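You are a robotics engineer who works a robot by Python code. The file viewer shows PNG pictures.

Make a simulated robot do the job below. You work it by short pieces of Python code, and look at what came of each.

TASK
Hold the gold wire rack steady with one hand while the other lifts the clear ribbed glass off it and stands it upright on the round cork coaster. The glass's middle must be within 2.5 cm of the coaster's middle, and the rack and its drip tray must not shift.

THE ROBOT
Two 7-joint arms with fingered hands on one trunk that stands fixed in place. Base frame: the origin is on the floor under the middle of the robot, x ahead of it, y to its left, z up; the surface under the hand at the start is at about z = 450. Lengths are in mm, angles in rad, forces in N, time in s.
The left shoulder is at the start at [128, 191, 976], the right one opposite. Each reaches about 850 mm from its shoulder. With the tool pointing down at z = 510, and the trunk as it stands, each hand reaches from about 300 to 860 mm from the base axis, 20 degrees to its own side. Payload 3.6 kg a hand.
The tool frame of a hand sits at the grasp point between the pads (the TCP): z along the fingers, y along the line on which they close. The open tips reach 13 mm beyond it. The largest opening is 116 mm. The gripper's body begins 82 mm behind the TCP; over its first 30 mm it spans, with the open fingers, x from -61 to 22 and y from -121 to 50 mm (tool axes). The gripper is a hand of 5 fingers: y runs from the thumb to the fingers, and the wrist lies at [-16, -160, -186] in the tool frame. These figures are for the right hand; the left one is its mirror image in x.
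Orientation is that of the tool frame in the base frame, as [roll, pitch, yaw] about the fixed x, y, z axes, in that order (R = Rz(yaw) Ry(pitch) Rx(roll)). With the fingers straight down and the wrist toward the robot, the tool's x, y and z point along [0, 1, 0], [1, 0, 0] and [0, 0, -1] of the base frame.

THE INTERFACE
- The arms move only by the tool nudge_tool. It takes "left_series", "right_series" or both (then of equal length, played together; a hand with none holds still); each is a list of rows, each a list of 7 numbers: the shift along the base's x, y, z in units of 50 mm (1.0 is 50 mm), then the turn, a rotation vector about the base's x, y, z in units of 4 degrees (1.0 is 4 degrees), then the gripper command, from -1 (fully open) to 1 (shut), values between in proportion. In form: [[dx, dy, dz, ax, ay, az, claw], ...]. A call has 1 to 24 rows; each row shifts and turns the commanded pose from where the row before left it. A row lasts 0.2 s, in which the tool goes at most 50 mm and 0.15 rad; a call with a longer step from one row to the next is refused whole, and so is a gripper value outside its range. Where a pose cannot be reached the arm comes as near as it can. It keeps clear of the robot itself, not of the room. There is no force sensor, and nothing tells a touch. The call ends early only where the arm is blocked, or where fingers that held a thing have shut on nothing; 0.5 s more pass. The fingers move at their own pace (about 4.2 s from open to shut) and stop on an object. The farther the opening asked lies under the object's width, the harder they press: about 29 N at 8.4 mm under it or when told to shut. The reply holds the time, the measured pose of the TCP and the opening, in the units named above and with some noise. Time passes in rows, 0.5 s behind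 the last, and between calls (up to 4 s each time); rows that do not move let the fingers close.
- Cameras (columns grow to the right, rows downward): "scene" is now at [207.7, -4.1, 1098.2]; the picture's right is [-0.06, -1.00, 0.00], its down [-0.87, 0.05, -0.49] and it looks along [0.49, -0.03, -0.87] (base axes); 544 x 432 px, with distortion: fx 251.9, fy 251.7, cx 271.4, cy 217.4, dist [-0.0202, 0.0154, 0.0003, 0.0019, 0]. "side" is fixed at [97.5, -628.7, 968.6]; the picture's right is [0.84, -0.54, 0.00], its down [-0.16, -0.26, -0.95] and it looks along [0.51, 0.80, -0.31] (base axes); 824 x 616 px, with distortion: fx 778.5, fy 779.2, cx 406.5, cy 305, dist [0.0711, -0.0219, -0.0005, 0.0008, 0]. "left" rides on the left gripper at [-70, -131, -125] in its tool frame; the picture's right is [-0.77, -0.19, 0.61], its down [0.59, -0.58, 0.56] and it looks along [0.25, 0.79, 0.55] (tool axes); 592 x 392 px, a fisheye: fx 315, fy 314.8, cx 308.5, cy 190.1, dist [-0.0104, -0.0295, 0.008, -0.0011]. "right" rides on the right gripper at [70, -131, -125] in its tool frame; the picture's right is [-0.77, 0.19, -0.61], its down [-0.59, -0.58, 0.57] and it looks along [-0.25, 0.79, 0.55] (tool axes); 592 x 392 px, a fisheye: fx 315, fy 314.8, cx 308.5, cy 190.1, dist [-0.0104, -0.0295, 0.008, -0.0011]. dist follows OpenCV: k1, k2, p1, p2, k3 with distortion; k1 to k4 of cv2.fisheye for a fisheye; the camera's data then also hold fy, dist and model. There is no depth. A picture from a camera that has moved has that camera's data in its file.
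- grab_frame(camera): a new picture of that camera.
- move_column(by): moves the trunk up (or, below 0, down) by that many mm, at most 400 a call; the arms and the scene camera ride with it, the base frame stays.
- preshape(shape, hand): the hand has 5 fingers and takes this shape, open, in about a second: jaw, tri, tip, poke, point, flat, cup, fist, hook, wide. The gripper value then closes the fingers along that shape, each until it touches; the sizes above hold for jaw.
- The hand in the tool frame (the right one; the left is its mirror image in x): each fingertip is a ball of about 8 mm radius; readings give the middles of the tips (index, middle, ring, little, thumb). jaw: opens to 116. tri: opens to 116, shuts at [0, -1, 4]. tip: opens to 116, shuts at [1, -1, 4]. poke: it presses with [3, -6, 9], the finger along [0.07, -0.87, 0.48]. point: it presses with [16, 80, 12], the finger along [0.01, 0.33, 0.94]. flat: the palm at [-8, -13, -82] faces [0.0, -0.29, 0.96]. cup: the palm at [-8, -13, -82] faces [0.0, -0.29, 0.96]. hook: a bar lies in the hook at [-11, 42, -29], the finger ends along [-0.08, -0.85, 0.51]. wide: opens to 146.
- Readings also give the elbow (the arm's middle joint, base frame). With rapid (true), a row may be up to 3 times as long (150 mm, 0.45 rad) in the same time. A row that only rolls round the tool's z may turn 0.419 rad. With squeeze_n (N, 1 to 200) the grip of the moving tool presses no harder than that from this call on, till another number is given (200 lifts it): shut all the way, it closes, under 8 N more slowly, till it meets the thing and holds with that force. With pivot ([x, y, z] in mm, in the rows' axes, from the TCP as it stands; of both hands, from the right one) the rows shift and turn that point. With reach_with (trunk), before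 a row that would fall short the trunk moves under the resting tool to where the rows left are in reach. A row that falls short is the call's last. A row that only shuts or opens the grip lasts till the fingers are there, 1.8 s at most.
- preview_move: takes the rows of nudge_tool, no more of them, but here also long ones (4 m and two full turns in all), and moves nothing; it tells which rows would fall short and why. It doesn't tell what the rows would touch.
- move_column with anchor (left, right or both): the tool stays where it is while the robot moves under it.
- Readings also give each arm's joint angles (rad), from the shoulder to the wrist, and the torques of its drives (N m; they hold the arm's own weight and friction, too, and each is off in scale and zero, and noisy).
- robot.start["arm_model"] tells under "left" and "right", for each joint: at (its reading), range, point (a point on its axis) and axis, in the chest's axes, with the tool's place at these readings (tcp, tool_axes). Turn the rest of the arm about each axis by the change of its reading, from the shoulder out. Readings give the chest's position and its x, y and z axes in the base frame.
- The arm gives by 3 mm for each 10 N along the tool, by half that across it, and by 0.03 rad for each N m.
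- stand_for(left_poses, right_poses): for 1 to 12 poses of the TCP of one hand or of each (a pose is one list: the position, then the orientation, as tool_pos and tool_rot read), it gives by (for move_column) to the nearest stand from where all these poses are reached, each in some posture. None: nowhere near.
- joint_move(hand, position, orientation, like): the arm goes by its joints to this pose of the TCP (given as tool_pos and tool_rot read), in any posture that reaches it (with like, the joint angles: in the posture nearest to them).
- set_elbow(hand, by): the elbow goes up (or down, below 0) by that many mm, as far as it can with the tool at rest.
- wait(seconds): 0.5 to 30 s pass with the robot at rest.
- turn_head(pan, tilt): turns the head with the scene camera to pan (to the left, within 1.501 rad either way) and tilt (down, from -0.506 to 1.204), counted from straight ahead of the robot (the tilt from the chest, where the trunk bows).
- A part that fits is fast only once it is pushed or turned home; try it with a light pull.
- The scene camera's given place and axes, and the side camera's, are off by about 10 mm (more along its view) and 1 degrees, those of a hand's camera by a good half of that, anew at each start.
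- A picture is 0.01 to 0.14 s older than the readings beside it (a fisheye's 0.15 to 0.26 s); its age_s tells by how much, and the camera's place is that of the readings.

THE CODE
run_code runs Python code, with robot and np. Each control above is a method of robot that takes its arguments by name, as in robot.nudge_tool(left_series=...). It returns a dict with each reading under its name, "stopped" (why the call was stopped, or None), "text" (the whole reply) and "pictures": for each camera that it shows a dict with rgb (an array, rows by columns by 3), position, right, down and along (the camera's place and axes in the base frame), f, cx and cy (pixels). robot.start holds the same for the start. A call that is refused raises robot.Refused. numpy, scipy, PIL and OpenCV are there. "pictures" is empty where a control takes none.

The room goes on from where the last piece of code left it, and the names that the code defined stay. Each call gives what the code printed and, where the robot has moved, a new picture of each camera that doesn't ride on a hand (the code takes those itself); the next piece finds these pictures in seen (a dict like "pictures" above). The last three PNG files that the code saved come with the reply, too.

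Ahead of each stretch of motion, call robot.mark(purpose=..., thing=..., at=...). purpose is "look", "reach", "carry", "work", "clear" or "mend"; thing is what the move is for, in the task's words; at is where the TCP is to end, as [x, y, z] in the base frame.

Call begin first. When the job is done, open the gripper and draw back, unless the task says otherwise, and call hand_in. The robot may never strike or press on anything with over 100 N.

Request:
begin()

```text
The code runs in /workdir/runs/start0.
time_s: 0.0
left_tool_pos: [544.7, 270.3, 908.4]
left_tool_rot: [-3.141, 0.0, 1.571]
left_grip_width: 115.9
left_shape: jaw
left_fingertips: [[-9.6, 66.1, 5.3], [9.7, 65.9, 5.6], [27.7, 65.9, -0.2], [43.9, 65.7, -19.2], [0.0, -67.5, 3.7]]
left_joint angles: [0.855, 1.058, 0.269, 2.304, 0.995, -1.908, 0.665]
left_joint torques: [12.11, 10.93, 3.72, 1.75, -1.1, 1.25, -0.07]
left_elbow: [288.0, 438.0, 869.1]
right_tool_pos: [546.9, -254.7, 878.0]
right_tool_rot: [-3.141, 0.0, 1.57]
right_grip_width: 115.8
right_shape: jaw
right_fingertips: [[8.6, 66.2, 4.6], [-10.6, 66.5, 5.2], [-28.0, 65.8, 0.7], [-44.1, 66.0, -19.6], [0.5, -66.7, 4.1]]
right_joint angles: [0.742, 1.721, -0.12, 2.347, -1.981, 1.206, -2.07]
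right_joint torques: [8.66, 8.28, 9.26, -1.59, -1.13, -0.88, 0.03]
right_elbow: [199.6, -490.7, 1028.4]
trunk travel left (down, up): [-173.0, 589.0]
chest position: [92.1, -0.3, 980.7]
chest axes: [[0.9514, -0.0002, -0.3079], [0.0002, 1.0, 0.0], [0.3079, -0.0001, 0.9514]]
head pan, tilt: [-0.056, 1.059]
at 0 s; pictures: scene, side
```

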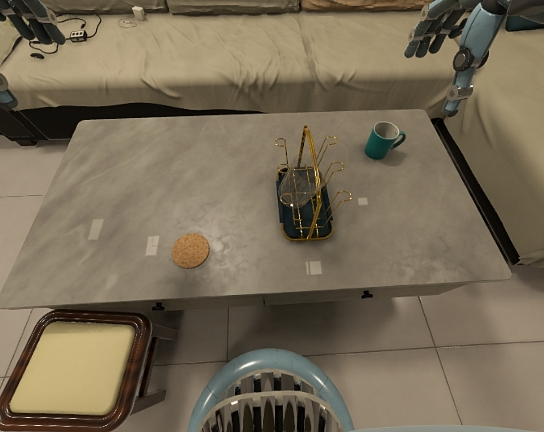

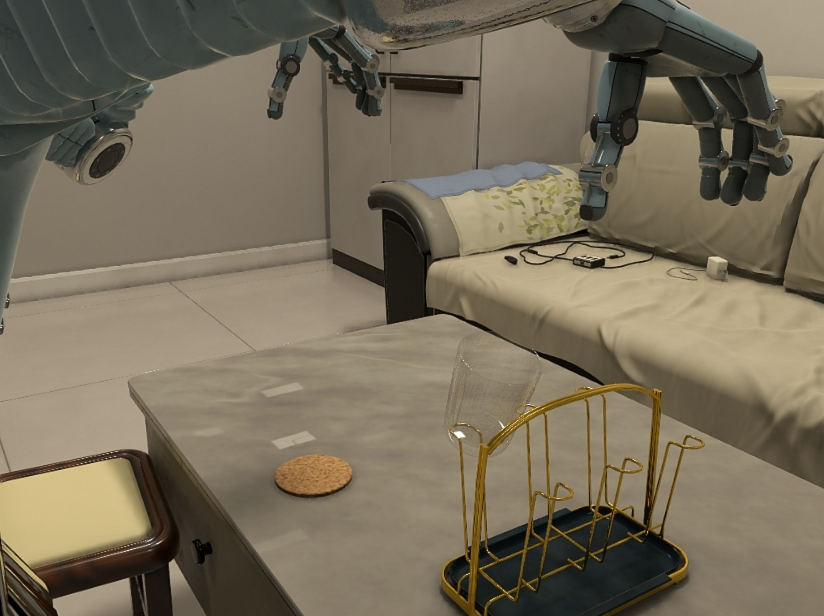

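```python
import cv2, json
from PIL import Image
S=robot.start
print(S.keys())
print(S['arm_model'])
P=S['pictures']
for k,v in P.items(): print(k,{a:b for a,b in v.items() if a!='rgb'})
def crop(p,box,s,name):
    im=Image.fromarray(p['rgb'] if isinstance(p,dict) else p).crop(box)
    im=im.resize((int(im.width*s),int(im.height*s)),Image.BICUBIC); im.save(name)
crop(P['scene'],(250,110,370,250),7,'a.png')
crop(P['side'],(420,320,720,616),3.4,'b.png')
l=robot.grab_frame(camera='left');r=robot.grab_frame(camera='right')
print(l['text'])
Image.fromarray(np.vstack([l['pictures']['left']['rgb'],r['pictures']['right']['rgb']])).save('c.png')
```

```text
dict_keys(['stopped', 'text', 'time_s', 'left_tool_pos', 'left_tool_rot', 'left_grip_width', 'left_shape', 'left_fingertips', 'left_joint angles', 'left_joint torques', 'left_elbow', 'right_tool_pos', 'right_tool_rot', 'right_grip_width', 'right_shape', 'right_fingertips', 'right_joint angles', 'right_joint torques', 'right_elbow', 'trunk travel left (down, up)', 'chest position', 'chest axes', 'head pan, tilt', 'pictures', 'arm_model'])
{'left': {'at': [0.85469, 1.05697, 0.26896, 2.30436, 0.99431, -1.90834, 0.66549], 'range': [[-1.15192, 2.96706], [-0.40143, 2.56563], [-2.56563, 2.56563], [0.03491, 2.51327], [-2.86234, 2.86234], [-2.00713, 2.00713], [-3.00197, 3.00197]], 'point': [[19.6, 124.6, 0.0], [34.7, 190.6, 6.6], [86.1, 265.2, -17.0], [220.3, 437.4, -46.9], [241.9, 399.7, 39.4], [242.0, 285.6, 198.6], [292.2, 285.6, 176.1]], 'axis': [[0.0001, -0.9553, -0.2955], [0.6562, -0.2229, 0.7209], [-0.5485, -0.7971, 0.2527], [0.674, -0.6003, -0.4306], [-0.0004, 0.5825, -0.8128], [-0.2519, -0.7867, -0.5636], [-0.913, 0.0001, 0.408]], 'slides': [False, False, False, False, False, False, False], 'tcp': [451.6, 269.4, 70.6], 'tool_axes':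 [[0.0001, 1.0, -0.0001], [0.9515, 0.0, 0.3077], [0.3077, -0.0001, -0.9515]]}, 'right': {'at': [0.74211, 1.7202, -0.1199, 2.34782, -1.98165, 1.2069, -2.06996], 'range': [[-1.15192, 2.96706], [-0.40143, 2.56563], [-2.56563, 2.56563], [0.03491, 2.51327], [-2.86234, 2.86234], [-2.00713, 2.00713], [-3.00197, 3.00197]], 'point': [[19.6, -124.6, 0.0], [33.2, -191.0, 5.1], [42.7, -282.5, 22.6], [88.4, -490.4, 79.4], [153.9, -431.2, 118.9], [253.3, -270.6, 170.5], [303.5, -270.6, 148.1]], 'axis': [[-0.0001, -0.9553, 0.2955], [-0.7367, -0.1998, -0.646], [0.1013, -0.9772, 0.1866], [-0.5756, 0.0954, 0.8121], [0.5075, 0.8204, 0.2634], [-0.3579, 0.4788, -0.8017], [0.9131, -0.0001, -0.4077]], 'slides': [False, False, False, False, False, False, False], 'tcp': [463.0, -254.4, 42.5], 'tool_axes': [[0.0002, 1.0, 0.0001], [0.9514, -0.0002, 0.308], [0.308, 0.0, -0.9514]]}}
scene {'position': array([ 207.7,   -4.1, 1098.2]), 'right': array([-0.0559, -0.9984,  0.    ]), 'down': array([-0.8707,  0.0487, -0.4894]), 'along': array([ 0.4887, -0.0274, -0.872 ]), 'f': 251.9, 'cx': 271.4, 'cy': 217.4, 'fy': 251.7, 'dist': array([-0.0202,  0.0154,  0.0003,  0.0019,  0.    ]), 'model': 'radial', 'age_s': 0.03}
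right {'position': array([ 416. , -184.2, 1003.5]), 'right': array([ 0.1861, -0.769 ,  0.6117]), 'down': array([-0.5785, -0.5889, -0.5644]), 'along': array([ 0.7942, -0.2487, -0.5544]), 'f': 315.0, 'cx': 308.5, 'cy': 190.1, 'fy': 314.8, 'dist': array([-0.0104, -0.0295,  0.008 , -0.0011]), 'model': 'fisheye', 'age_s': 0.197}
left {'position': array([ 413. ,  199.3, 1033.9]), 'right': array([-0.1867, -0.7696, -0.6107]), 'down': array([-0.5781,  0.5886, -0.565 ]), 'along': array([ 0.7943,  0.2476, -0.5548]), 'f': 315.0, 'cx': 308.5, 'cy': 190.1, 'fy': 314.8, 'dist': array([-0.0104, -0.0295,  0.008 , -0.0011]), 'model': 'fisheye', 'age_s': 0.213}
side {'position': array([  97.5, -628.7,  968.6]), 'right': array([ 0.8435, -0.5371,  0.    ]), 'down': array([-0.1642, -0.2579, -0.9521]), 'along': array([ 0.5114,  0.8031, -0.3057]), 'f': 778.5, 'cx': 406.5, 'cy': 305.0, 'fy': 779.2, 'dist': array([ 0.0711, -0.0219, -0.0005,  0.0008,  0.    ]), 'model': 'radial', 'age_s': 0.124}
taken
at 0 s; pictures: a.png, b.png, c.png
```

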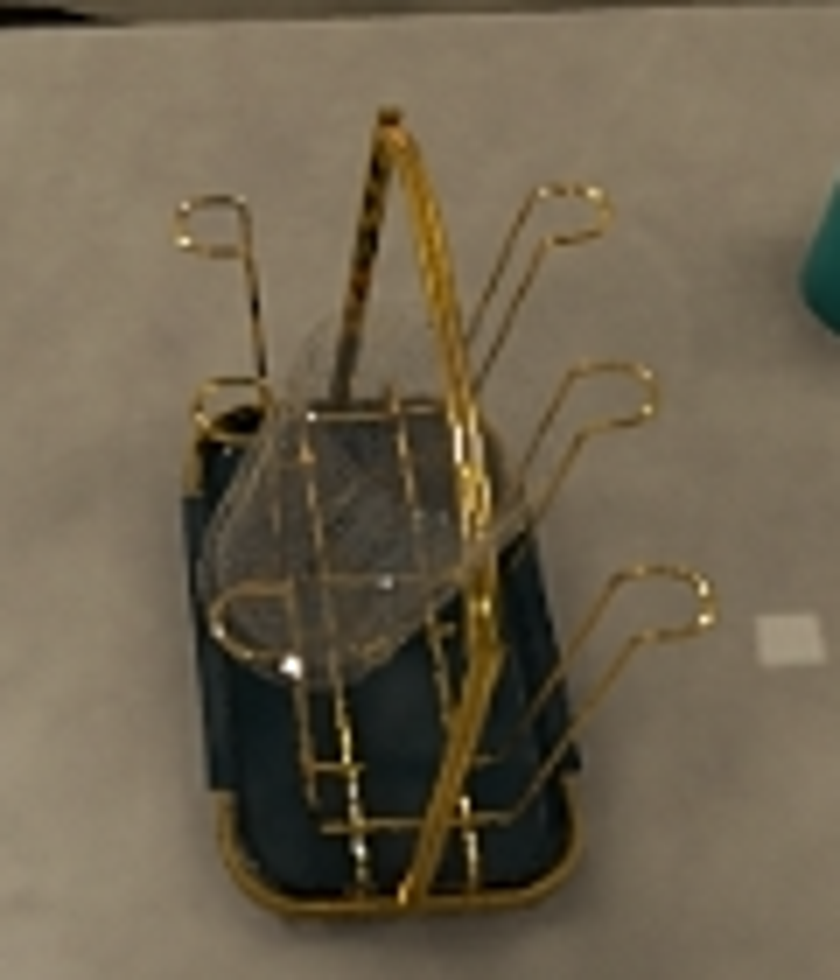

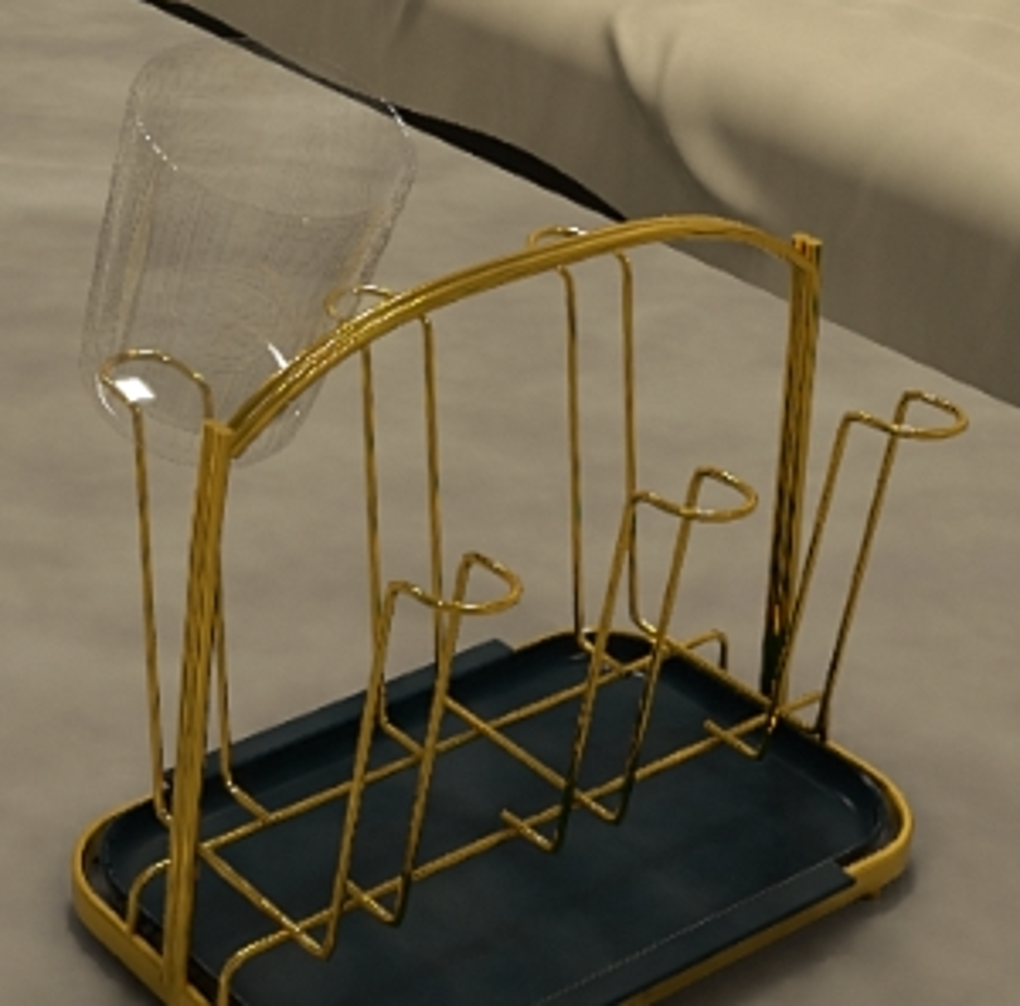

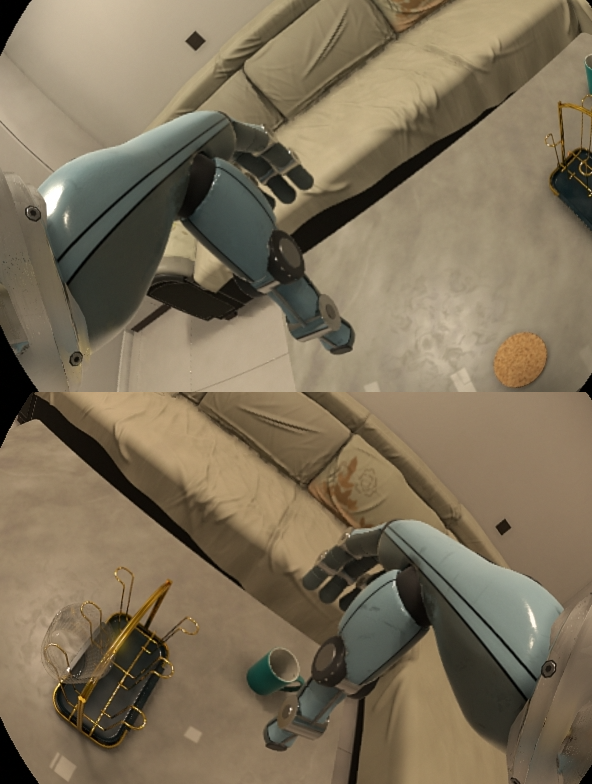

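```python
def avg(cam,n=8):
    ps=[robot.grab_frame(camera=cam)['pictures'][cam] for i in range(n)]
    p=dict(ps[-1]); p['f32']=np.mean([q['rgb'].astype(np.float32) for q in ps],0); p['rgb']=p['f32'].round().astype(np.uint8)
    for k in ['position','right','down','along']: p[k]=np.mean([q[k] for q in ps],0)
    return p
A={c:avg(c) for c in ['scene','side','left','right']}
print(robot.grab_frame(camera='side')['text'])
def enh(p,box,s,name=None,lo=1,hi=99,grid=0):
    a=p.get('f32',p['rgb'].astype(np.float32))[box[1]:box[3],box[0]:box[2]]
    a=cv2.resize(a,None,fx=s,fy=s,interpolation=cv2.INTER_CUBIC)
    l,h=np.percentile(a,[lo,hi]); a=np.clip((a-l)/(h-l),0,1)*255
    a=np.ascontiguousarray(a.astype(np.uint8))
    if grid:
        for x in range((box[0]//grid+1)*grid,box[2],grid):
            X=int((x-box[0]+.5)*s); cv2.line(a,(X,0),(X,10),(255,0,0),1); cv2.putText(a,str(x),(X-14,24),0,.45,(255,255,0),1)
        for y in range((box[1]//grid+1)*grid,box[3],grid):
            Y=int((y-box[1]+.5)*s); cv2.line(a,(0,Y),(10,Y),(255,0,0),1); cv2.putText(a,str(y),(12,Y+4),0,.45,(255,255,0),1)
    if name: Image.fromarray(a).save(name)
    return a
enh(A['side'],(430,320,570,470),7,'a.png',grid=10,lo=5)
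enh(A['right'],(25,160,210,370),5,'b.png',grid=20)
enh(A['scene'],(265,145,335,220),13,'c.png',grid=10)
```

```text
taken
at 0 s; pictures: a.png, b.png, c.png
```

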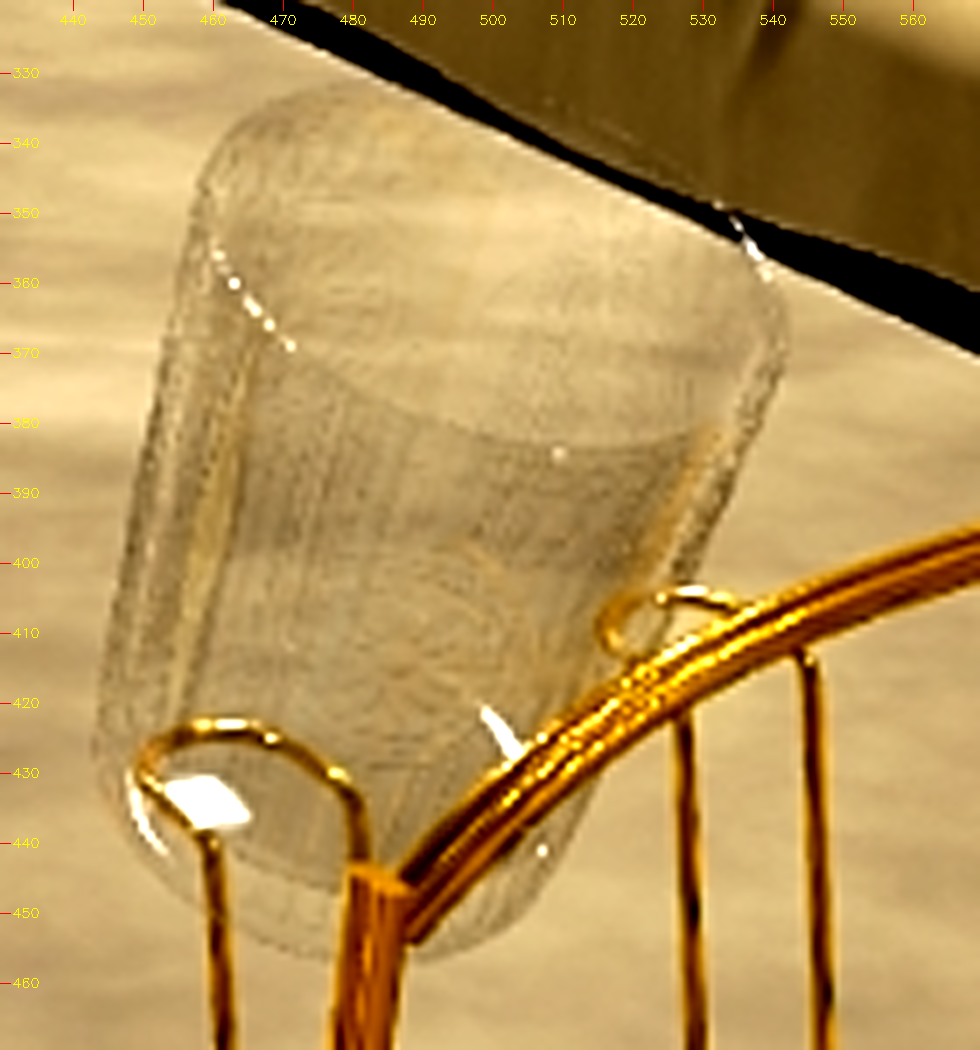

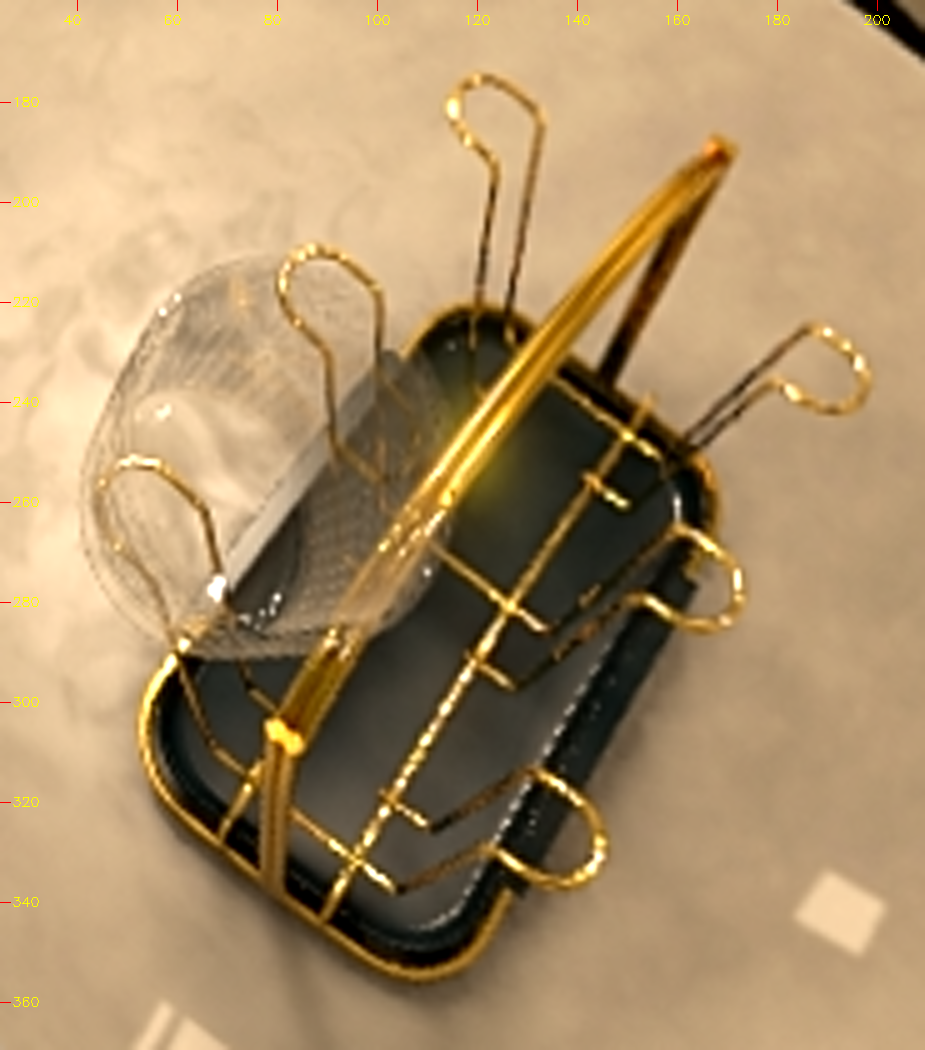

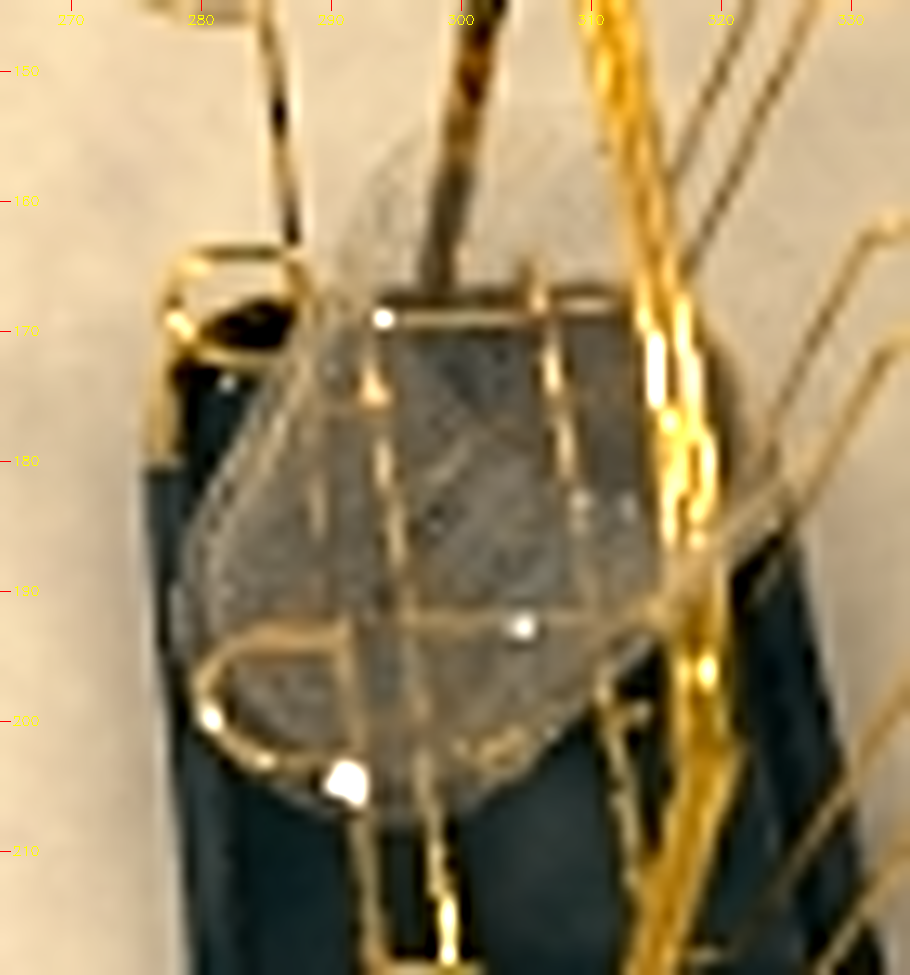

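```python
enh(A['side'],(430,370,720,616),4,'a.png',grid=20)
enh(A['left'],(520,70,592,240),6,'b.png',grid=10)
enh(A['scene'],(265,115,360,250),8,'c.png',grid=10)
```

```text
at 0 s; pictures: a.png, b.png, c.png
```

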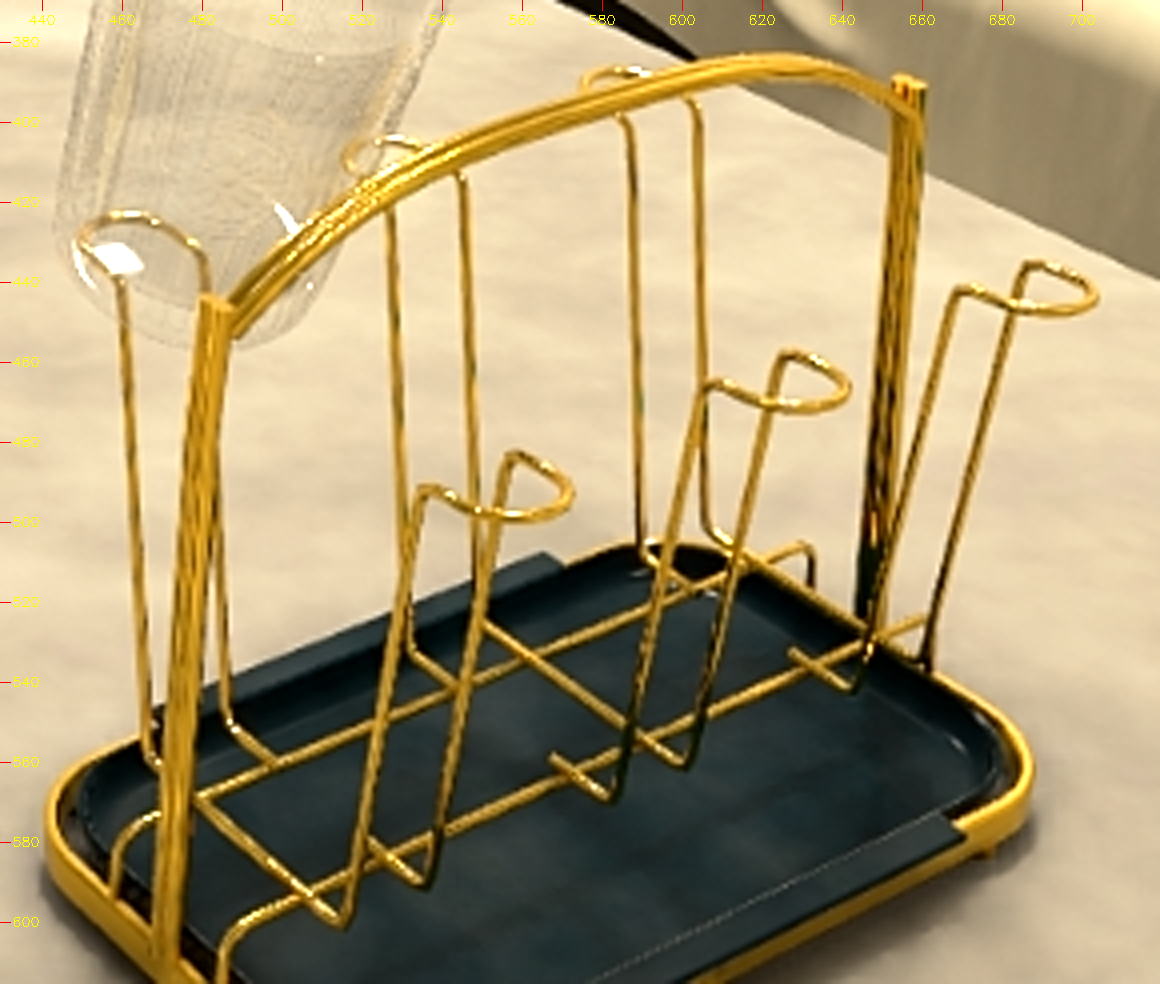

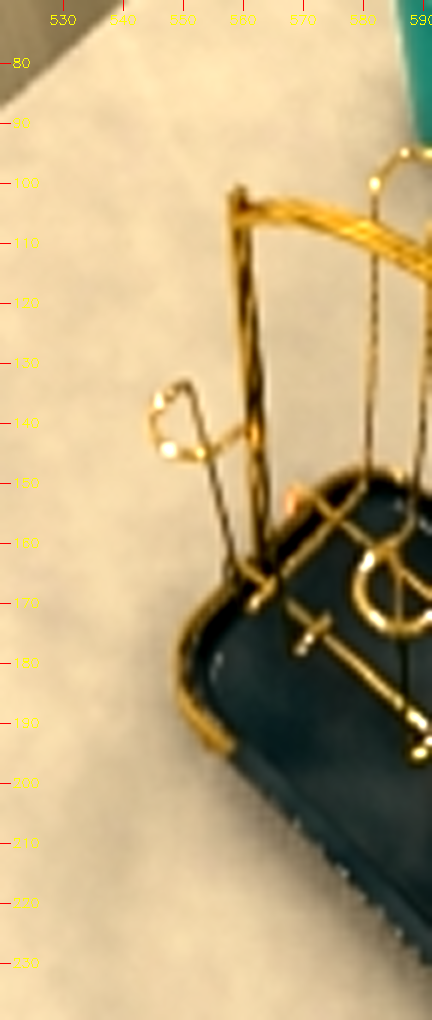

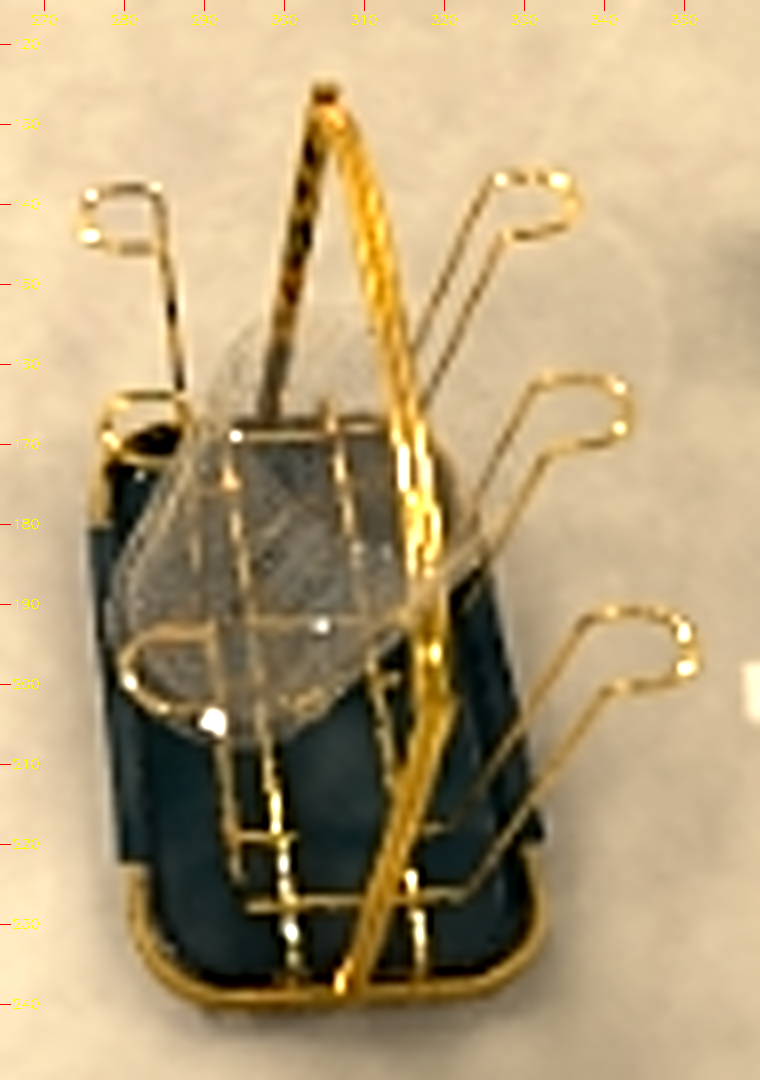

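```python
enh(A['side'],(120,300,460,520),3.4,'a.png',grid=20)
enh(A['scene'],(60,105,240,290),5.5,'b.png',grid=20)
a=enh(A['side'],(560,110,810,235),4,grid=20); b=enh(A['left'],(342,300,592,392),4,grid=20); c=enh(A['side'],(200,40,450,130),4,grid=20)
Image.fromarray(np.vstack([a,b,c])).save('c.png')
```

```text
at 0 s; pictures: a.png, b.png, c.png
```

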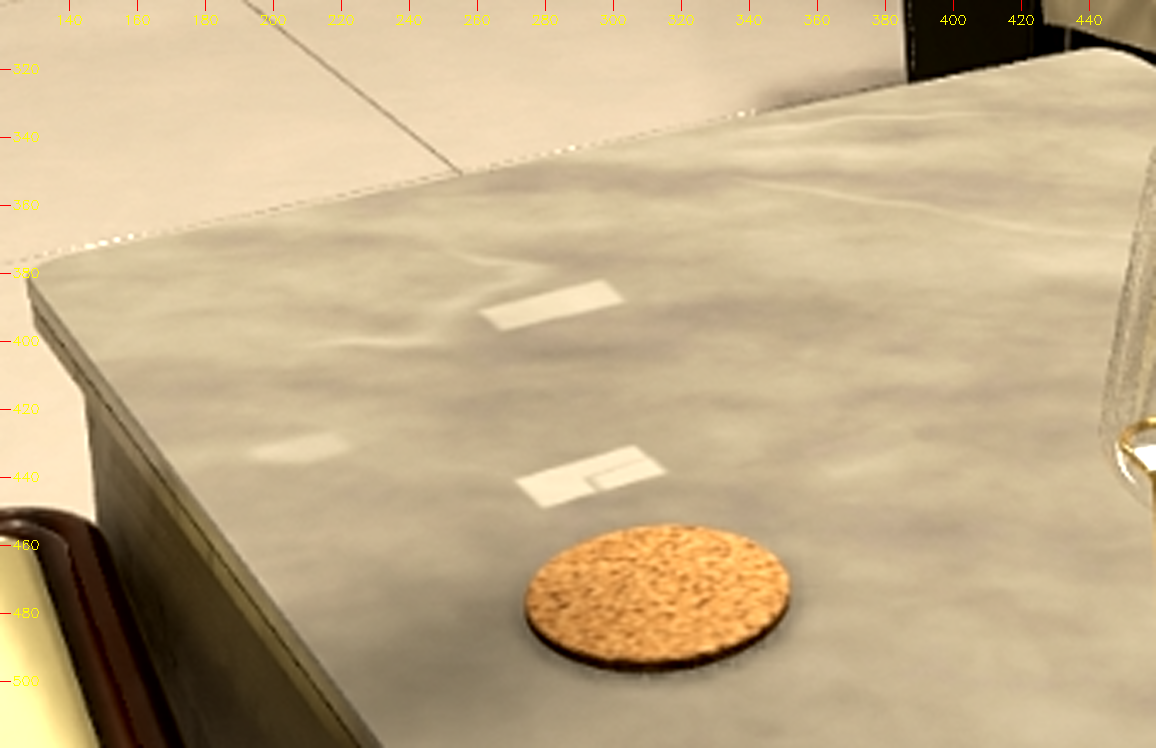

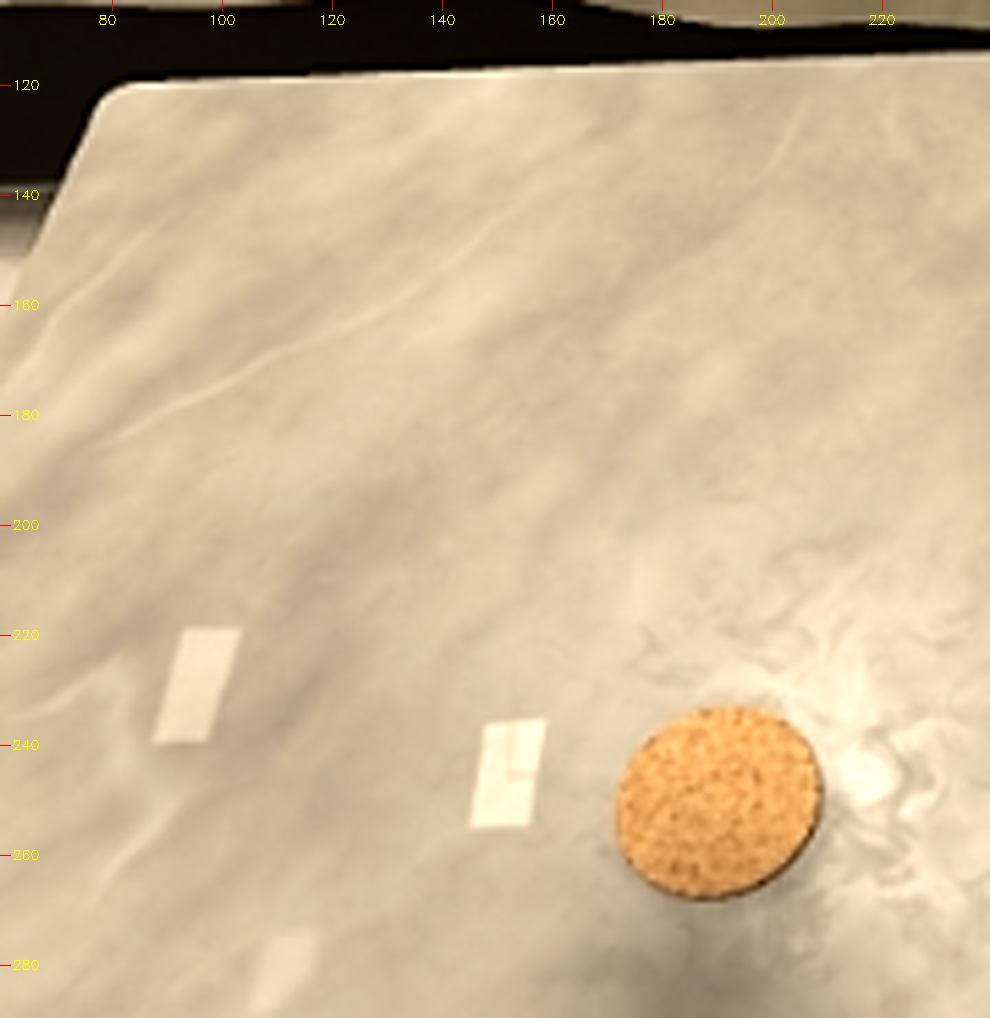

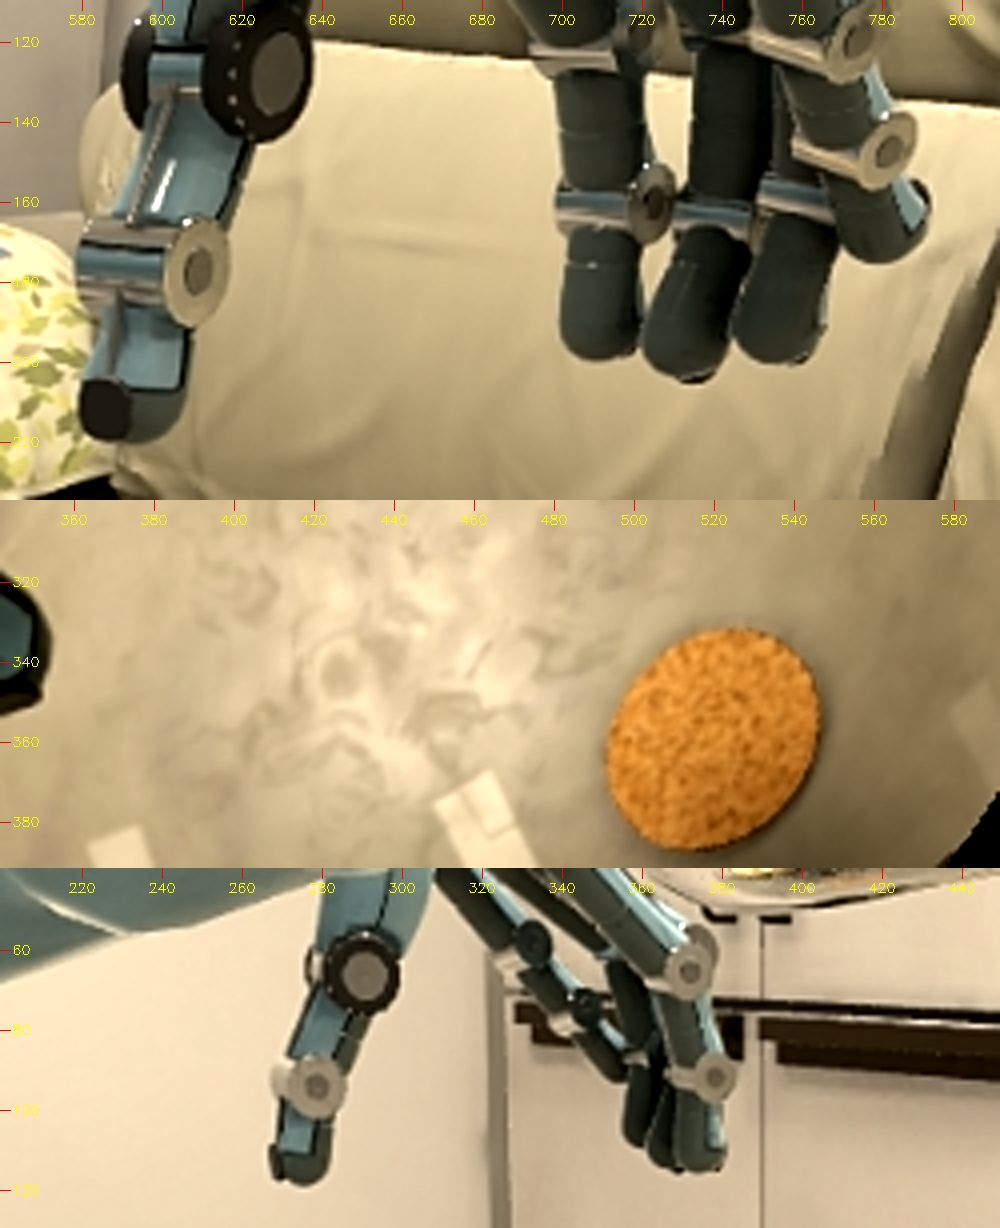

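```python
from scipy.spatial.transform import Rotation as Rot
from scipy.optimize import least_squares
np.set_printoptions(precision=2,suppress=True,linewidth=160)
def camR(p):
    M=np.array([p['right'],p['down'],p['along']]).T
    u,s,vt=np.linalg.svd(M); return u@vt
def corr(p,d):
    q=dict(p); R=camR(p); R2=R@Rot.from_rotvec(d[3:]).as_matrix()
    q['position']=np.array(p['position'])+R@d[:3]; q['right'],q['down'],q['along']=R2.T; return q
def proj(p,X):
    X=np.atleast_2d(X).astype(float); c=(X-p['position'])@camR(p); k=p['dist']
    if p['model']=='fisheye':
        r=np.hypot(c[:,0],c[:,1])+1e-12; th=np.arctan2(r,c[:,2]); td=th*(1+k[0]*th**2+k[1]*th**4+k[2]*th**6+k[3]*th**8)
        x=c[:,0]/r*td;y=c[:,1]/r*td
    else:
        a=c[:,0]/c[:,2];b=c[:,1]/c[:,2];r2=a*a+b*b;f=1+k[0]*r2+k[1]*r2**2+k[4]*r2**3
        x=a*f+2*k[2]*a*b+k[3]*(r2+2*a*a);y=b*f+k[2]*(r2+2*b*b)+2*k[3]*a*b
    return np.c_[p['cx']+p['f']*x,p['cy']+p['fy']*y]
def ray(p,uv):
    K=np.array([[p['f'],0,p['cx']],[0,p['fy'],p['cy']],[0,0,1.]]); uv=np.array(uv,float).reshape(-1,1,2)
    n=(cv2.fisheye.undistortPoints(uv,K,np.array(p['dist'])) if p['model']=='fisheye' else cv2.undistortPoints(uv,K,np.array(p['dist']))).reshape(-1,2)
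    d=np.c_[n,np.ones(len(n))]@camR(p).T; return d/np.linalg.norm(d,axis=1)[:,None]
def onz(p,uv,z):
    d=ray(p,uv); return p['position']+d*((z-p['position'][2])/d[:,2])[:,None]
def px(x0,y0,s): return lambda x,y:(x0+(x+.5)/s-.5,y0+(y+.5)/s-.5)
sd=px(430,370,4); lf=px(520,70,6); sc=px(265,115,8); rt=px(25,160,5); sd2=px(120,300,3.4); sc2=px(60,105,5.5); lf2=lambda x,y:px(342,300,4)(x,y-500); sd3=px(560,110,4); sd4=lambda x,y:px(200,40,4)(x,y-868)
obs={
'farpost':dict(side=sd(908,80),left=lf(239,190),scene=sc(325,92),right=rt(719,146)),
'nearpost':dict(side=sd(216,301),scene=sc(438,705),right=rt(285,735)),
'nearpostbot':dict(side=sd(165,958),scene=sc(347,985),right=rt(272,885)),
'R1n':dict(side=sd(424,491),scene=sc(610,690),right=rt(493,847)),
'R1f':dict(side=sd(512,457),scene=sc(588,620),right=rt(535,770)),
'R2n':dict(side=sd(708,384),scene=sc(550,453),right=rt(638,597)),
'R2f':dict(side=sd(783,355),scene=sc(535,384),right=rt(678,528)),
'R3n':dict(side=sd(958,290),scene=sc(505,237),right=rt(775,383)),
'R3f':dict(side=sd(1027,266),scene=sc(493,179),right=rt(812,327),left=lf(375,184)),
'R1nb':dict(side=sd(343,921),scene=sc(465,896),right=rt(402,889)),
'R1fb':dict(side=sd(425,885),right=rt(433,828)),
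'R2nb':dict(side=sd(612,799),right=rt(514,688)),
'R2fb':dict(side=sd(686,766),right=rt(547,630)),
'L1n':dict(side=sd(121,280),scene=sc(213,718)),
'L1f':dict(side=sd(203,252),scene=sc(212,630),right=rt(207,510)),
'L2f':dict(side=sd(461,172),scene=sc(183,398),right=rt(379,295)),
'L3n':dict(side=sd(627,118),scene=sc(160,248),right=rt(495,160),left=lf(250,430)),
'L3f':dict(side=sd(694,100),scene=sc(158,188),right=rt(541,115),left=lf(186,385)),
'coaster':dict(side=sd2(658,593),scene=sc2(718,802),left=lf2(714,739)),
't1a':dict(side=sd2(514,480),scene=sc2(470,828)),
't1b':dict(side=sd2(543,508),scene=sc2(530,825)),
't1c':dict(side=sd2(668,471),scene=sc2(546,718),left=lf2(490,768)),
't1d':dict(side=sd2(636,445),scene=sc2(486,722),left=lf2(433,804)),
't2a':dict(side=sd2(478,311),scene=sc2(153,743)),
't2b':dict(side=sd2(501,331),scene=sc2(209,741)),
't2c':dict(side=sd2(626,300),scene=sc2(241,627),left=lf2(138,825)),
't2d':dict(side=sd2(602,280),scene=sc2(184,627),left=lf2(86,844)),
}
def Rof(r): return Rot.from_euler('xyz',r).as_matrix()
def tips(s,h): return np.array(s[h+'_tool_pos'])+np.array(s[h+'_fingertips'])@Rof(s[h+'_tool_rot']).T
tr,tl=tips(S,'right'),tips(S,'left')
known=[('side',tr[0],sd3(600,320)),('side',tr[1],sd3(685,340)),('side',tr[2],sd3(777,320)),('side',tr[3],sd3(880,220)),('side',tr[4],sd3(133,398)),('side',tl[4],sd4(303,1162)),('side',tl[0],sd4(700,1148))]
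for c,X,uv in known: print(proj(A[c],X),np.array(uv))
cams=['scene','side','left','right']; names=list(obs)
def tri(o,C):
    M=np.zeros((3,3));b=np.zeros(3)
    for c,uv in o.items():
        d=ray(C[c],uv)[0];Q=np.eye(3)-np.outer(d,d);M+=Q;b+=Q@C[c]['position']
    return np.linalg.solve(M,b)
X0=np.array([tri(obs[n],A) for n in names])
def res(v,pr=False):
    C={c:corr(A[c],v[6*i:6*i+6]) for i,c in enumerate(cams)};X=v[25:].reshape(-1,3);r=[]
    for i,c in enumerate(cams):
        k=1 if i<2 else .55
        r+=list(v[6*i:6*i+3]/(np.array([6,6,10])*k))+list(v[6*i+3:6*i+6]/(.011*k))
    r.append((v[24]-450)/3)
    for n,x in zip(names,X):
        for c,uv in obs[n].items():
            e=proj(C[c],x)[0]-uv; r+=list(e/(.7 if c=='side' else .45))
            if pr and np.abs(e).max()>.8: print(n,c,e)
        if n[0]=='t': r.append((x[2]-v[24])/.5)
    for c,x,uv in known:
        e=proj(C[c],x)[0]-uv; r+=list(e/2.)
        if pr: print(e)
    return np.array(r)
sol=least_squares(res,np.r_[np.zeros(24),450,X0.ravel()],loss='soft_l1',x_scale='jac')
res(sol.x,True)
D={c:sol.x[6*i:6*i+6] for i,c in enumerate(cams)}
for c in cams: print(c,D[c][:3],np.degrees(D[c][3:]))
C={c:corr(A[c],D[c]) for c in cams}
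X=dict(zip(names,sol.x[25:].reshape(-1,3)))
for n,x0 in zip(names,X0): print(n,X[n],x0)
```

```text
[[707.93 183.16]] [709.62 189.62]
[[730.36 187.24]] [730.88 194.62]
[[751.96 184.25]] [753.88 189.62]
[[777.49 157.84]] [779.62 164.62]
[[587.73 201.65]] [592.88 209.12]
[[270.43 109.38]] [275.38 113.12]
[[371.43 107.65]] [374.62 109.62]
nearpostbot scene [-0.05  1.02]
L1n scene [ 0.09 -0.84]
L3n left [-0.7  -0.89]
[ 0.51 -0.27]
[ 1.52 -0.99]
[-0.01  1.29]
[-0.25  0.47]
[-1.14 -1.76]
[-0.95 -1.23]
[-0.01  1.03]
scene [ 5.26 -3.43 14.4 ] [-0.65  0.2  -0.26]
side [-5.03 -2.01 -5.21] [ 0.04  0.15 -0.34]
left [-1.47  0.02 -4.03] [-0.11 -0.    0.52]
right [  1.87  -1.7  -13.14] [ 0.36  0.13 -0.19]
farpost [ 728.95 -126.87  633.67] [ 733.49 -127.29  632.72]
nearpost [ 496.39 -128.73  633.32] [ 501.74 -128.34  628.83]
nearpostbot [ 489.43 -127.3   458.25] [ 495.16 -125.36  453.39]
R1n [ 512.21 -184.21  608.35] [ 517.04 -184.15  605.26]
R1f [ 537.72 -183.64  608.13] [ 542.57 -183.34  604.71]
R2n [ 598.82 -183.33  608.22] [ 603.66 -183.05  605.21]
R2f [ 624.66 -182.59  608.29] [ 629.44 -182.47  605.78]
R3n [ 685.56 -182.92  609.11] [ 690.23 -182.86  606.9 ]
R3f [ 711.8  -182.75  608.97] [ 716.04 -183.3   608.4 ]
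R1nb [ 511.59 -165.94  485.48] [ 516.44 -164.73  480.79]
R1fb [ 537.51 -164.98  484.24] [ 540.15 -166.    482.47]
R2nb [ 599.05 -164.24  483.95] [ 600.49 -165.65  482.56]
R2fb [ 625.75 -163.22  482.8 ] [ 626.64 -164.8   481.56]
L1n [511.22 -72.61 609.38] [517.59 -67.51 603.27]
L1f [536.24 -74.57 611.56] [543.06 -72.76 606.02]
L2f [622.53 -73.37 611.35] [629.66 -71.84 606.43]
L3n [684.76 -71.39 611.27] [689.62 -71.64 609.62]
L3f [710.94 -71.51 610.58] [716.17 -71.86 608.97]
coaster [474.78 190.95 453.49] [478.05 194.22 453.57]
t1a [467.32 311.89 449.82] [478.18 335.47 435.21]
t1b [467.57 282.89 449.84] [477.96 304.65 435.9 ]
t1c [524.94 284.29 449.87] [528.2  287.57 450.94]
t1d [523.91 314.36 449.78] [527.35 317.9  450.38]
t2a [520.74 480.34 449.83] [536.25 515.5  431.88]
t2b [520.66 452.53 449.86] [535.44 485.14 432.93]
t2c [585.48 453.56 449.9 ] [588.33 456.7  452.12]
t2d [587.3  483.85 449.79] [590.55 487.88 450.81]
at 0 s; pictures: none, as the robot has not moved
```

```python
gs=px(430,320,7); gc=px(265,145,13)
sil={'side':[gs(*q) for q in [(195,200),(160,350),(125,520),(95,720),(105,820),(170,900),(260,945),(330,960),(440,960),(520,920),(575,840),(670,630),(720,510),(787,350),(775,285),(340,86),(270,103),(220,148)]],
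'right':[rt(*q) for q in [(80,510),(95,420),(130,340),(175,290),(230,258),(280,252),(450,540),(420,595),(370,635),(300,655),(220,660),(160,640),(110,590)]],
'scene':[gc(*q) for q in [(172,600),(190,530),(250,410),(350,220),(410,150),(730,380),(650,640),(560,730),(470,800),(400,825),(300,810)]]}
rim={'side':[gs(*q) for q in [(218,255),(255,310),(290,345),(400,410),(500,440),(620,447),(710,432),(752,247)]]}
def basis(a):
    a=a/np.linalg.norm(a);u=np.cross([0,1,0],a);u/=np.linalg.norm(u);return u,np.cross(a,u),a
def gax(g): a=np.array([g[3],g[4],1.]); return a/np.linalg.norm(a)
def circ(c,a,r,n=90):
    u,v,a=basis(np.array(a,float));t=np.linspace(0,2*np.pi,n,endpoint=False);return c+r*(np.outer(np.cos(t),u)+np.outer(np.sin(t),v))
def gcirc(g):
    a=gax(g);return circ(g[:3],a,g[6]),circ(g[:3]+a*g[5],a,g[7])
def pd(poly,pts):
    poly=poly.astype(np.float64);a=poly;b=np.roll(poly,-1,0);out=[]
    for q in pts:
        t=np.clip(((q-a)*(b-a)).sum(1)/(((b-a)**2).sum(1)+1e-12),0,1);d=np.linalg.norm(a+t[:,None]*(b-a)-q,axis=1).min()
        out.append(d*(1 if cv2.pointPolygonTest(poly.astype(np.float32),(float(q[0]),float(q[1])),False)<0 else -1))
    return np.array(out)
from scipy.spatial import ConvexHull
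def gres(g,sil=sil,rim=rim,C=C):
    b,t=gcirc(g);r=[]
    for c,p in sil.items():
        uv=proj(C[c],np.vstack([b,t]));r+=list(pd(uv[ConvexHull(uv).vertices],np.array(p)))
    for c,p in rim.items(): r+=list(pd(proj(C[c],t),np.array(p)))
    return np.array(r)
s=least_squares(gres,[545,-70,605,.15,-.2,95,33,42],x_scale=[1,1,1,.01,.01,1,1,1],loss='soft_l1')
G=s.x;print(G,gax(G),np.degrees(np.arccos(gax(G)[2])),'top',G[:3]+gax(G)*G[5]);print(s.fun)
def over(p,box,s,curves,name=None,pts=[],**k):
    a=enh(p,box,s,**k)
    for cv_ in curves:
        uv=(proj(p,cv_)-box[:2]+.5)*s-.5
        for q in uv: cv2.circle(a,(int(round(q[0])),int(round(q[1]))),1,(255,0,0),-1)
    for q in pts:
        q=(proj(p,q)[0]-box[:2]+.5)*s-.5; cv2.circle(a,(int(round(q[0])),int(round(q[1]))),4,(0,255,0),1)
    if name: Image.fromarray(a).save(name)
    return a
# arch
arch=[]
for q in [(240,312),(300,255),(380,195),(460,155),(560,115),(660,85),(760,65),(830,72),(890,103)]:
    d=ray(C['side'],sd(*q))[0];o=C['side']['position'];x=o+d*((-127.8-o[1])/d[1]);arch.append(x)
arch=np.array(arch);print(arch)
over(C['side'],(430,320,570,470),6,gcirc(G),'a.png',lo=5)
over(C['right'],(25,160,210,370),4,gcirc(G),'b.png',pts=arch)
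over(C['scene'],(265,115,360,250),7,gcirc(G),'c.png',pts=arch)
```

```text
[529.92 -74.61 613.16   0.01  -0.34  97.07  34.38  40.11] [ 0.01 -0.32  0.95] 18.56969470303841 top [ 530.94 -105.5   705.18]
[ 0.38  1.02  1.1  -0.38  0.38  1.09  0.44 -0.24 -0.35 -0.75  0.46  0.72  0.31  0.11 -0.68 -0.71 -0.17 -0.59 -0.47  1.41  1.64 -0.15 -0.04  0.3   0.35  0.44
  0.89  1.72  0.16 -1.4  -1.64 -0.42  0.36  0.26 -0.24 -1.35 -8.59 -0.07 -0.15 -1.08 -0.65 -0.04 -0.73 -0.59 -0.3  -0.21 -0.34 -0.64  0.07 -0.97]
[[ 504.53 -127.8   627.88]
 [ 521.73 -127.8   637.78]
 [ 545.36 -127.8   647.07]
 [ 569.97 -127.8   651.3 ]
 [ 602.01 -127.8   654.08]
 [ 635.62 -127.8   654.24]
 [ 671.02 -127.8   651.59]
 [ 697.59 -127.8   643.58]
 [ 722.24 -127.8   629.04]]
at 0 s; pictures: a.png, b.png, c.png
```

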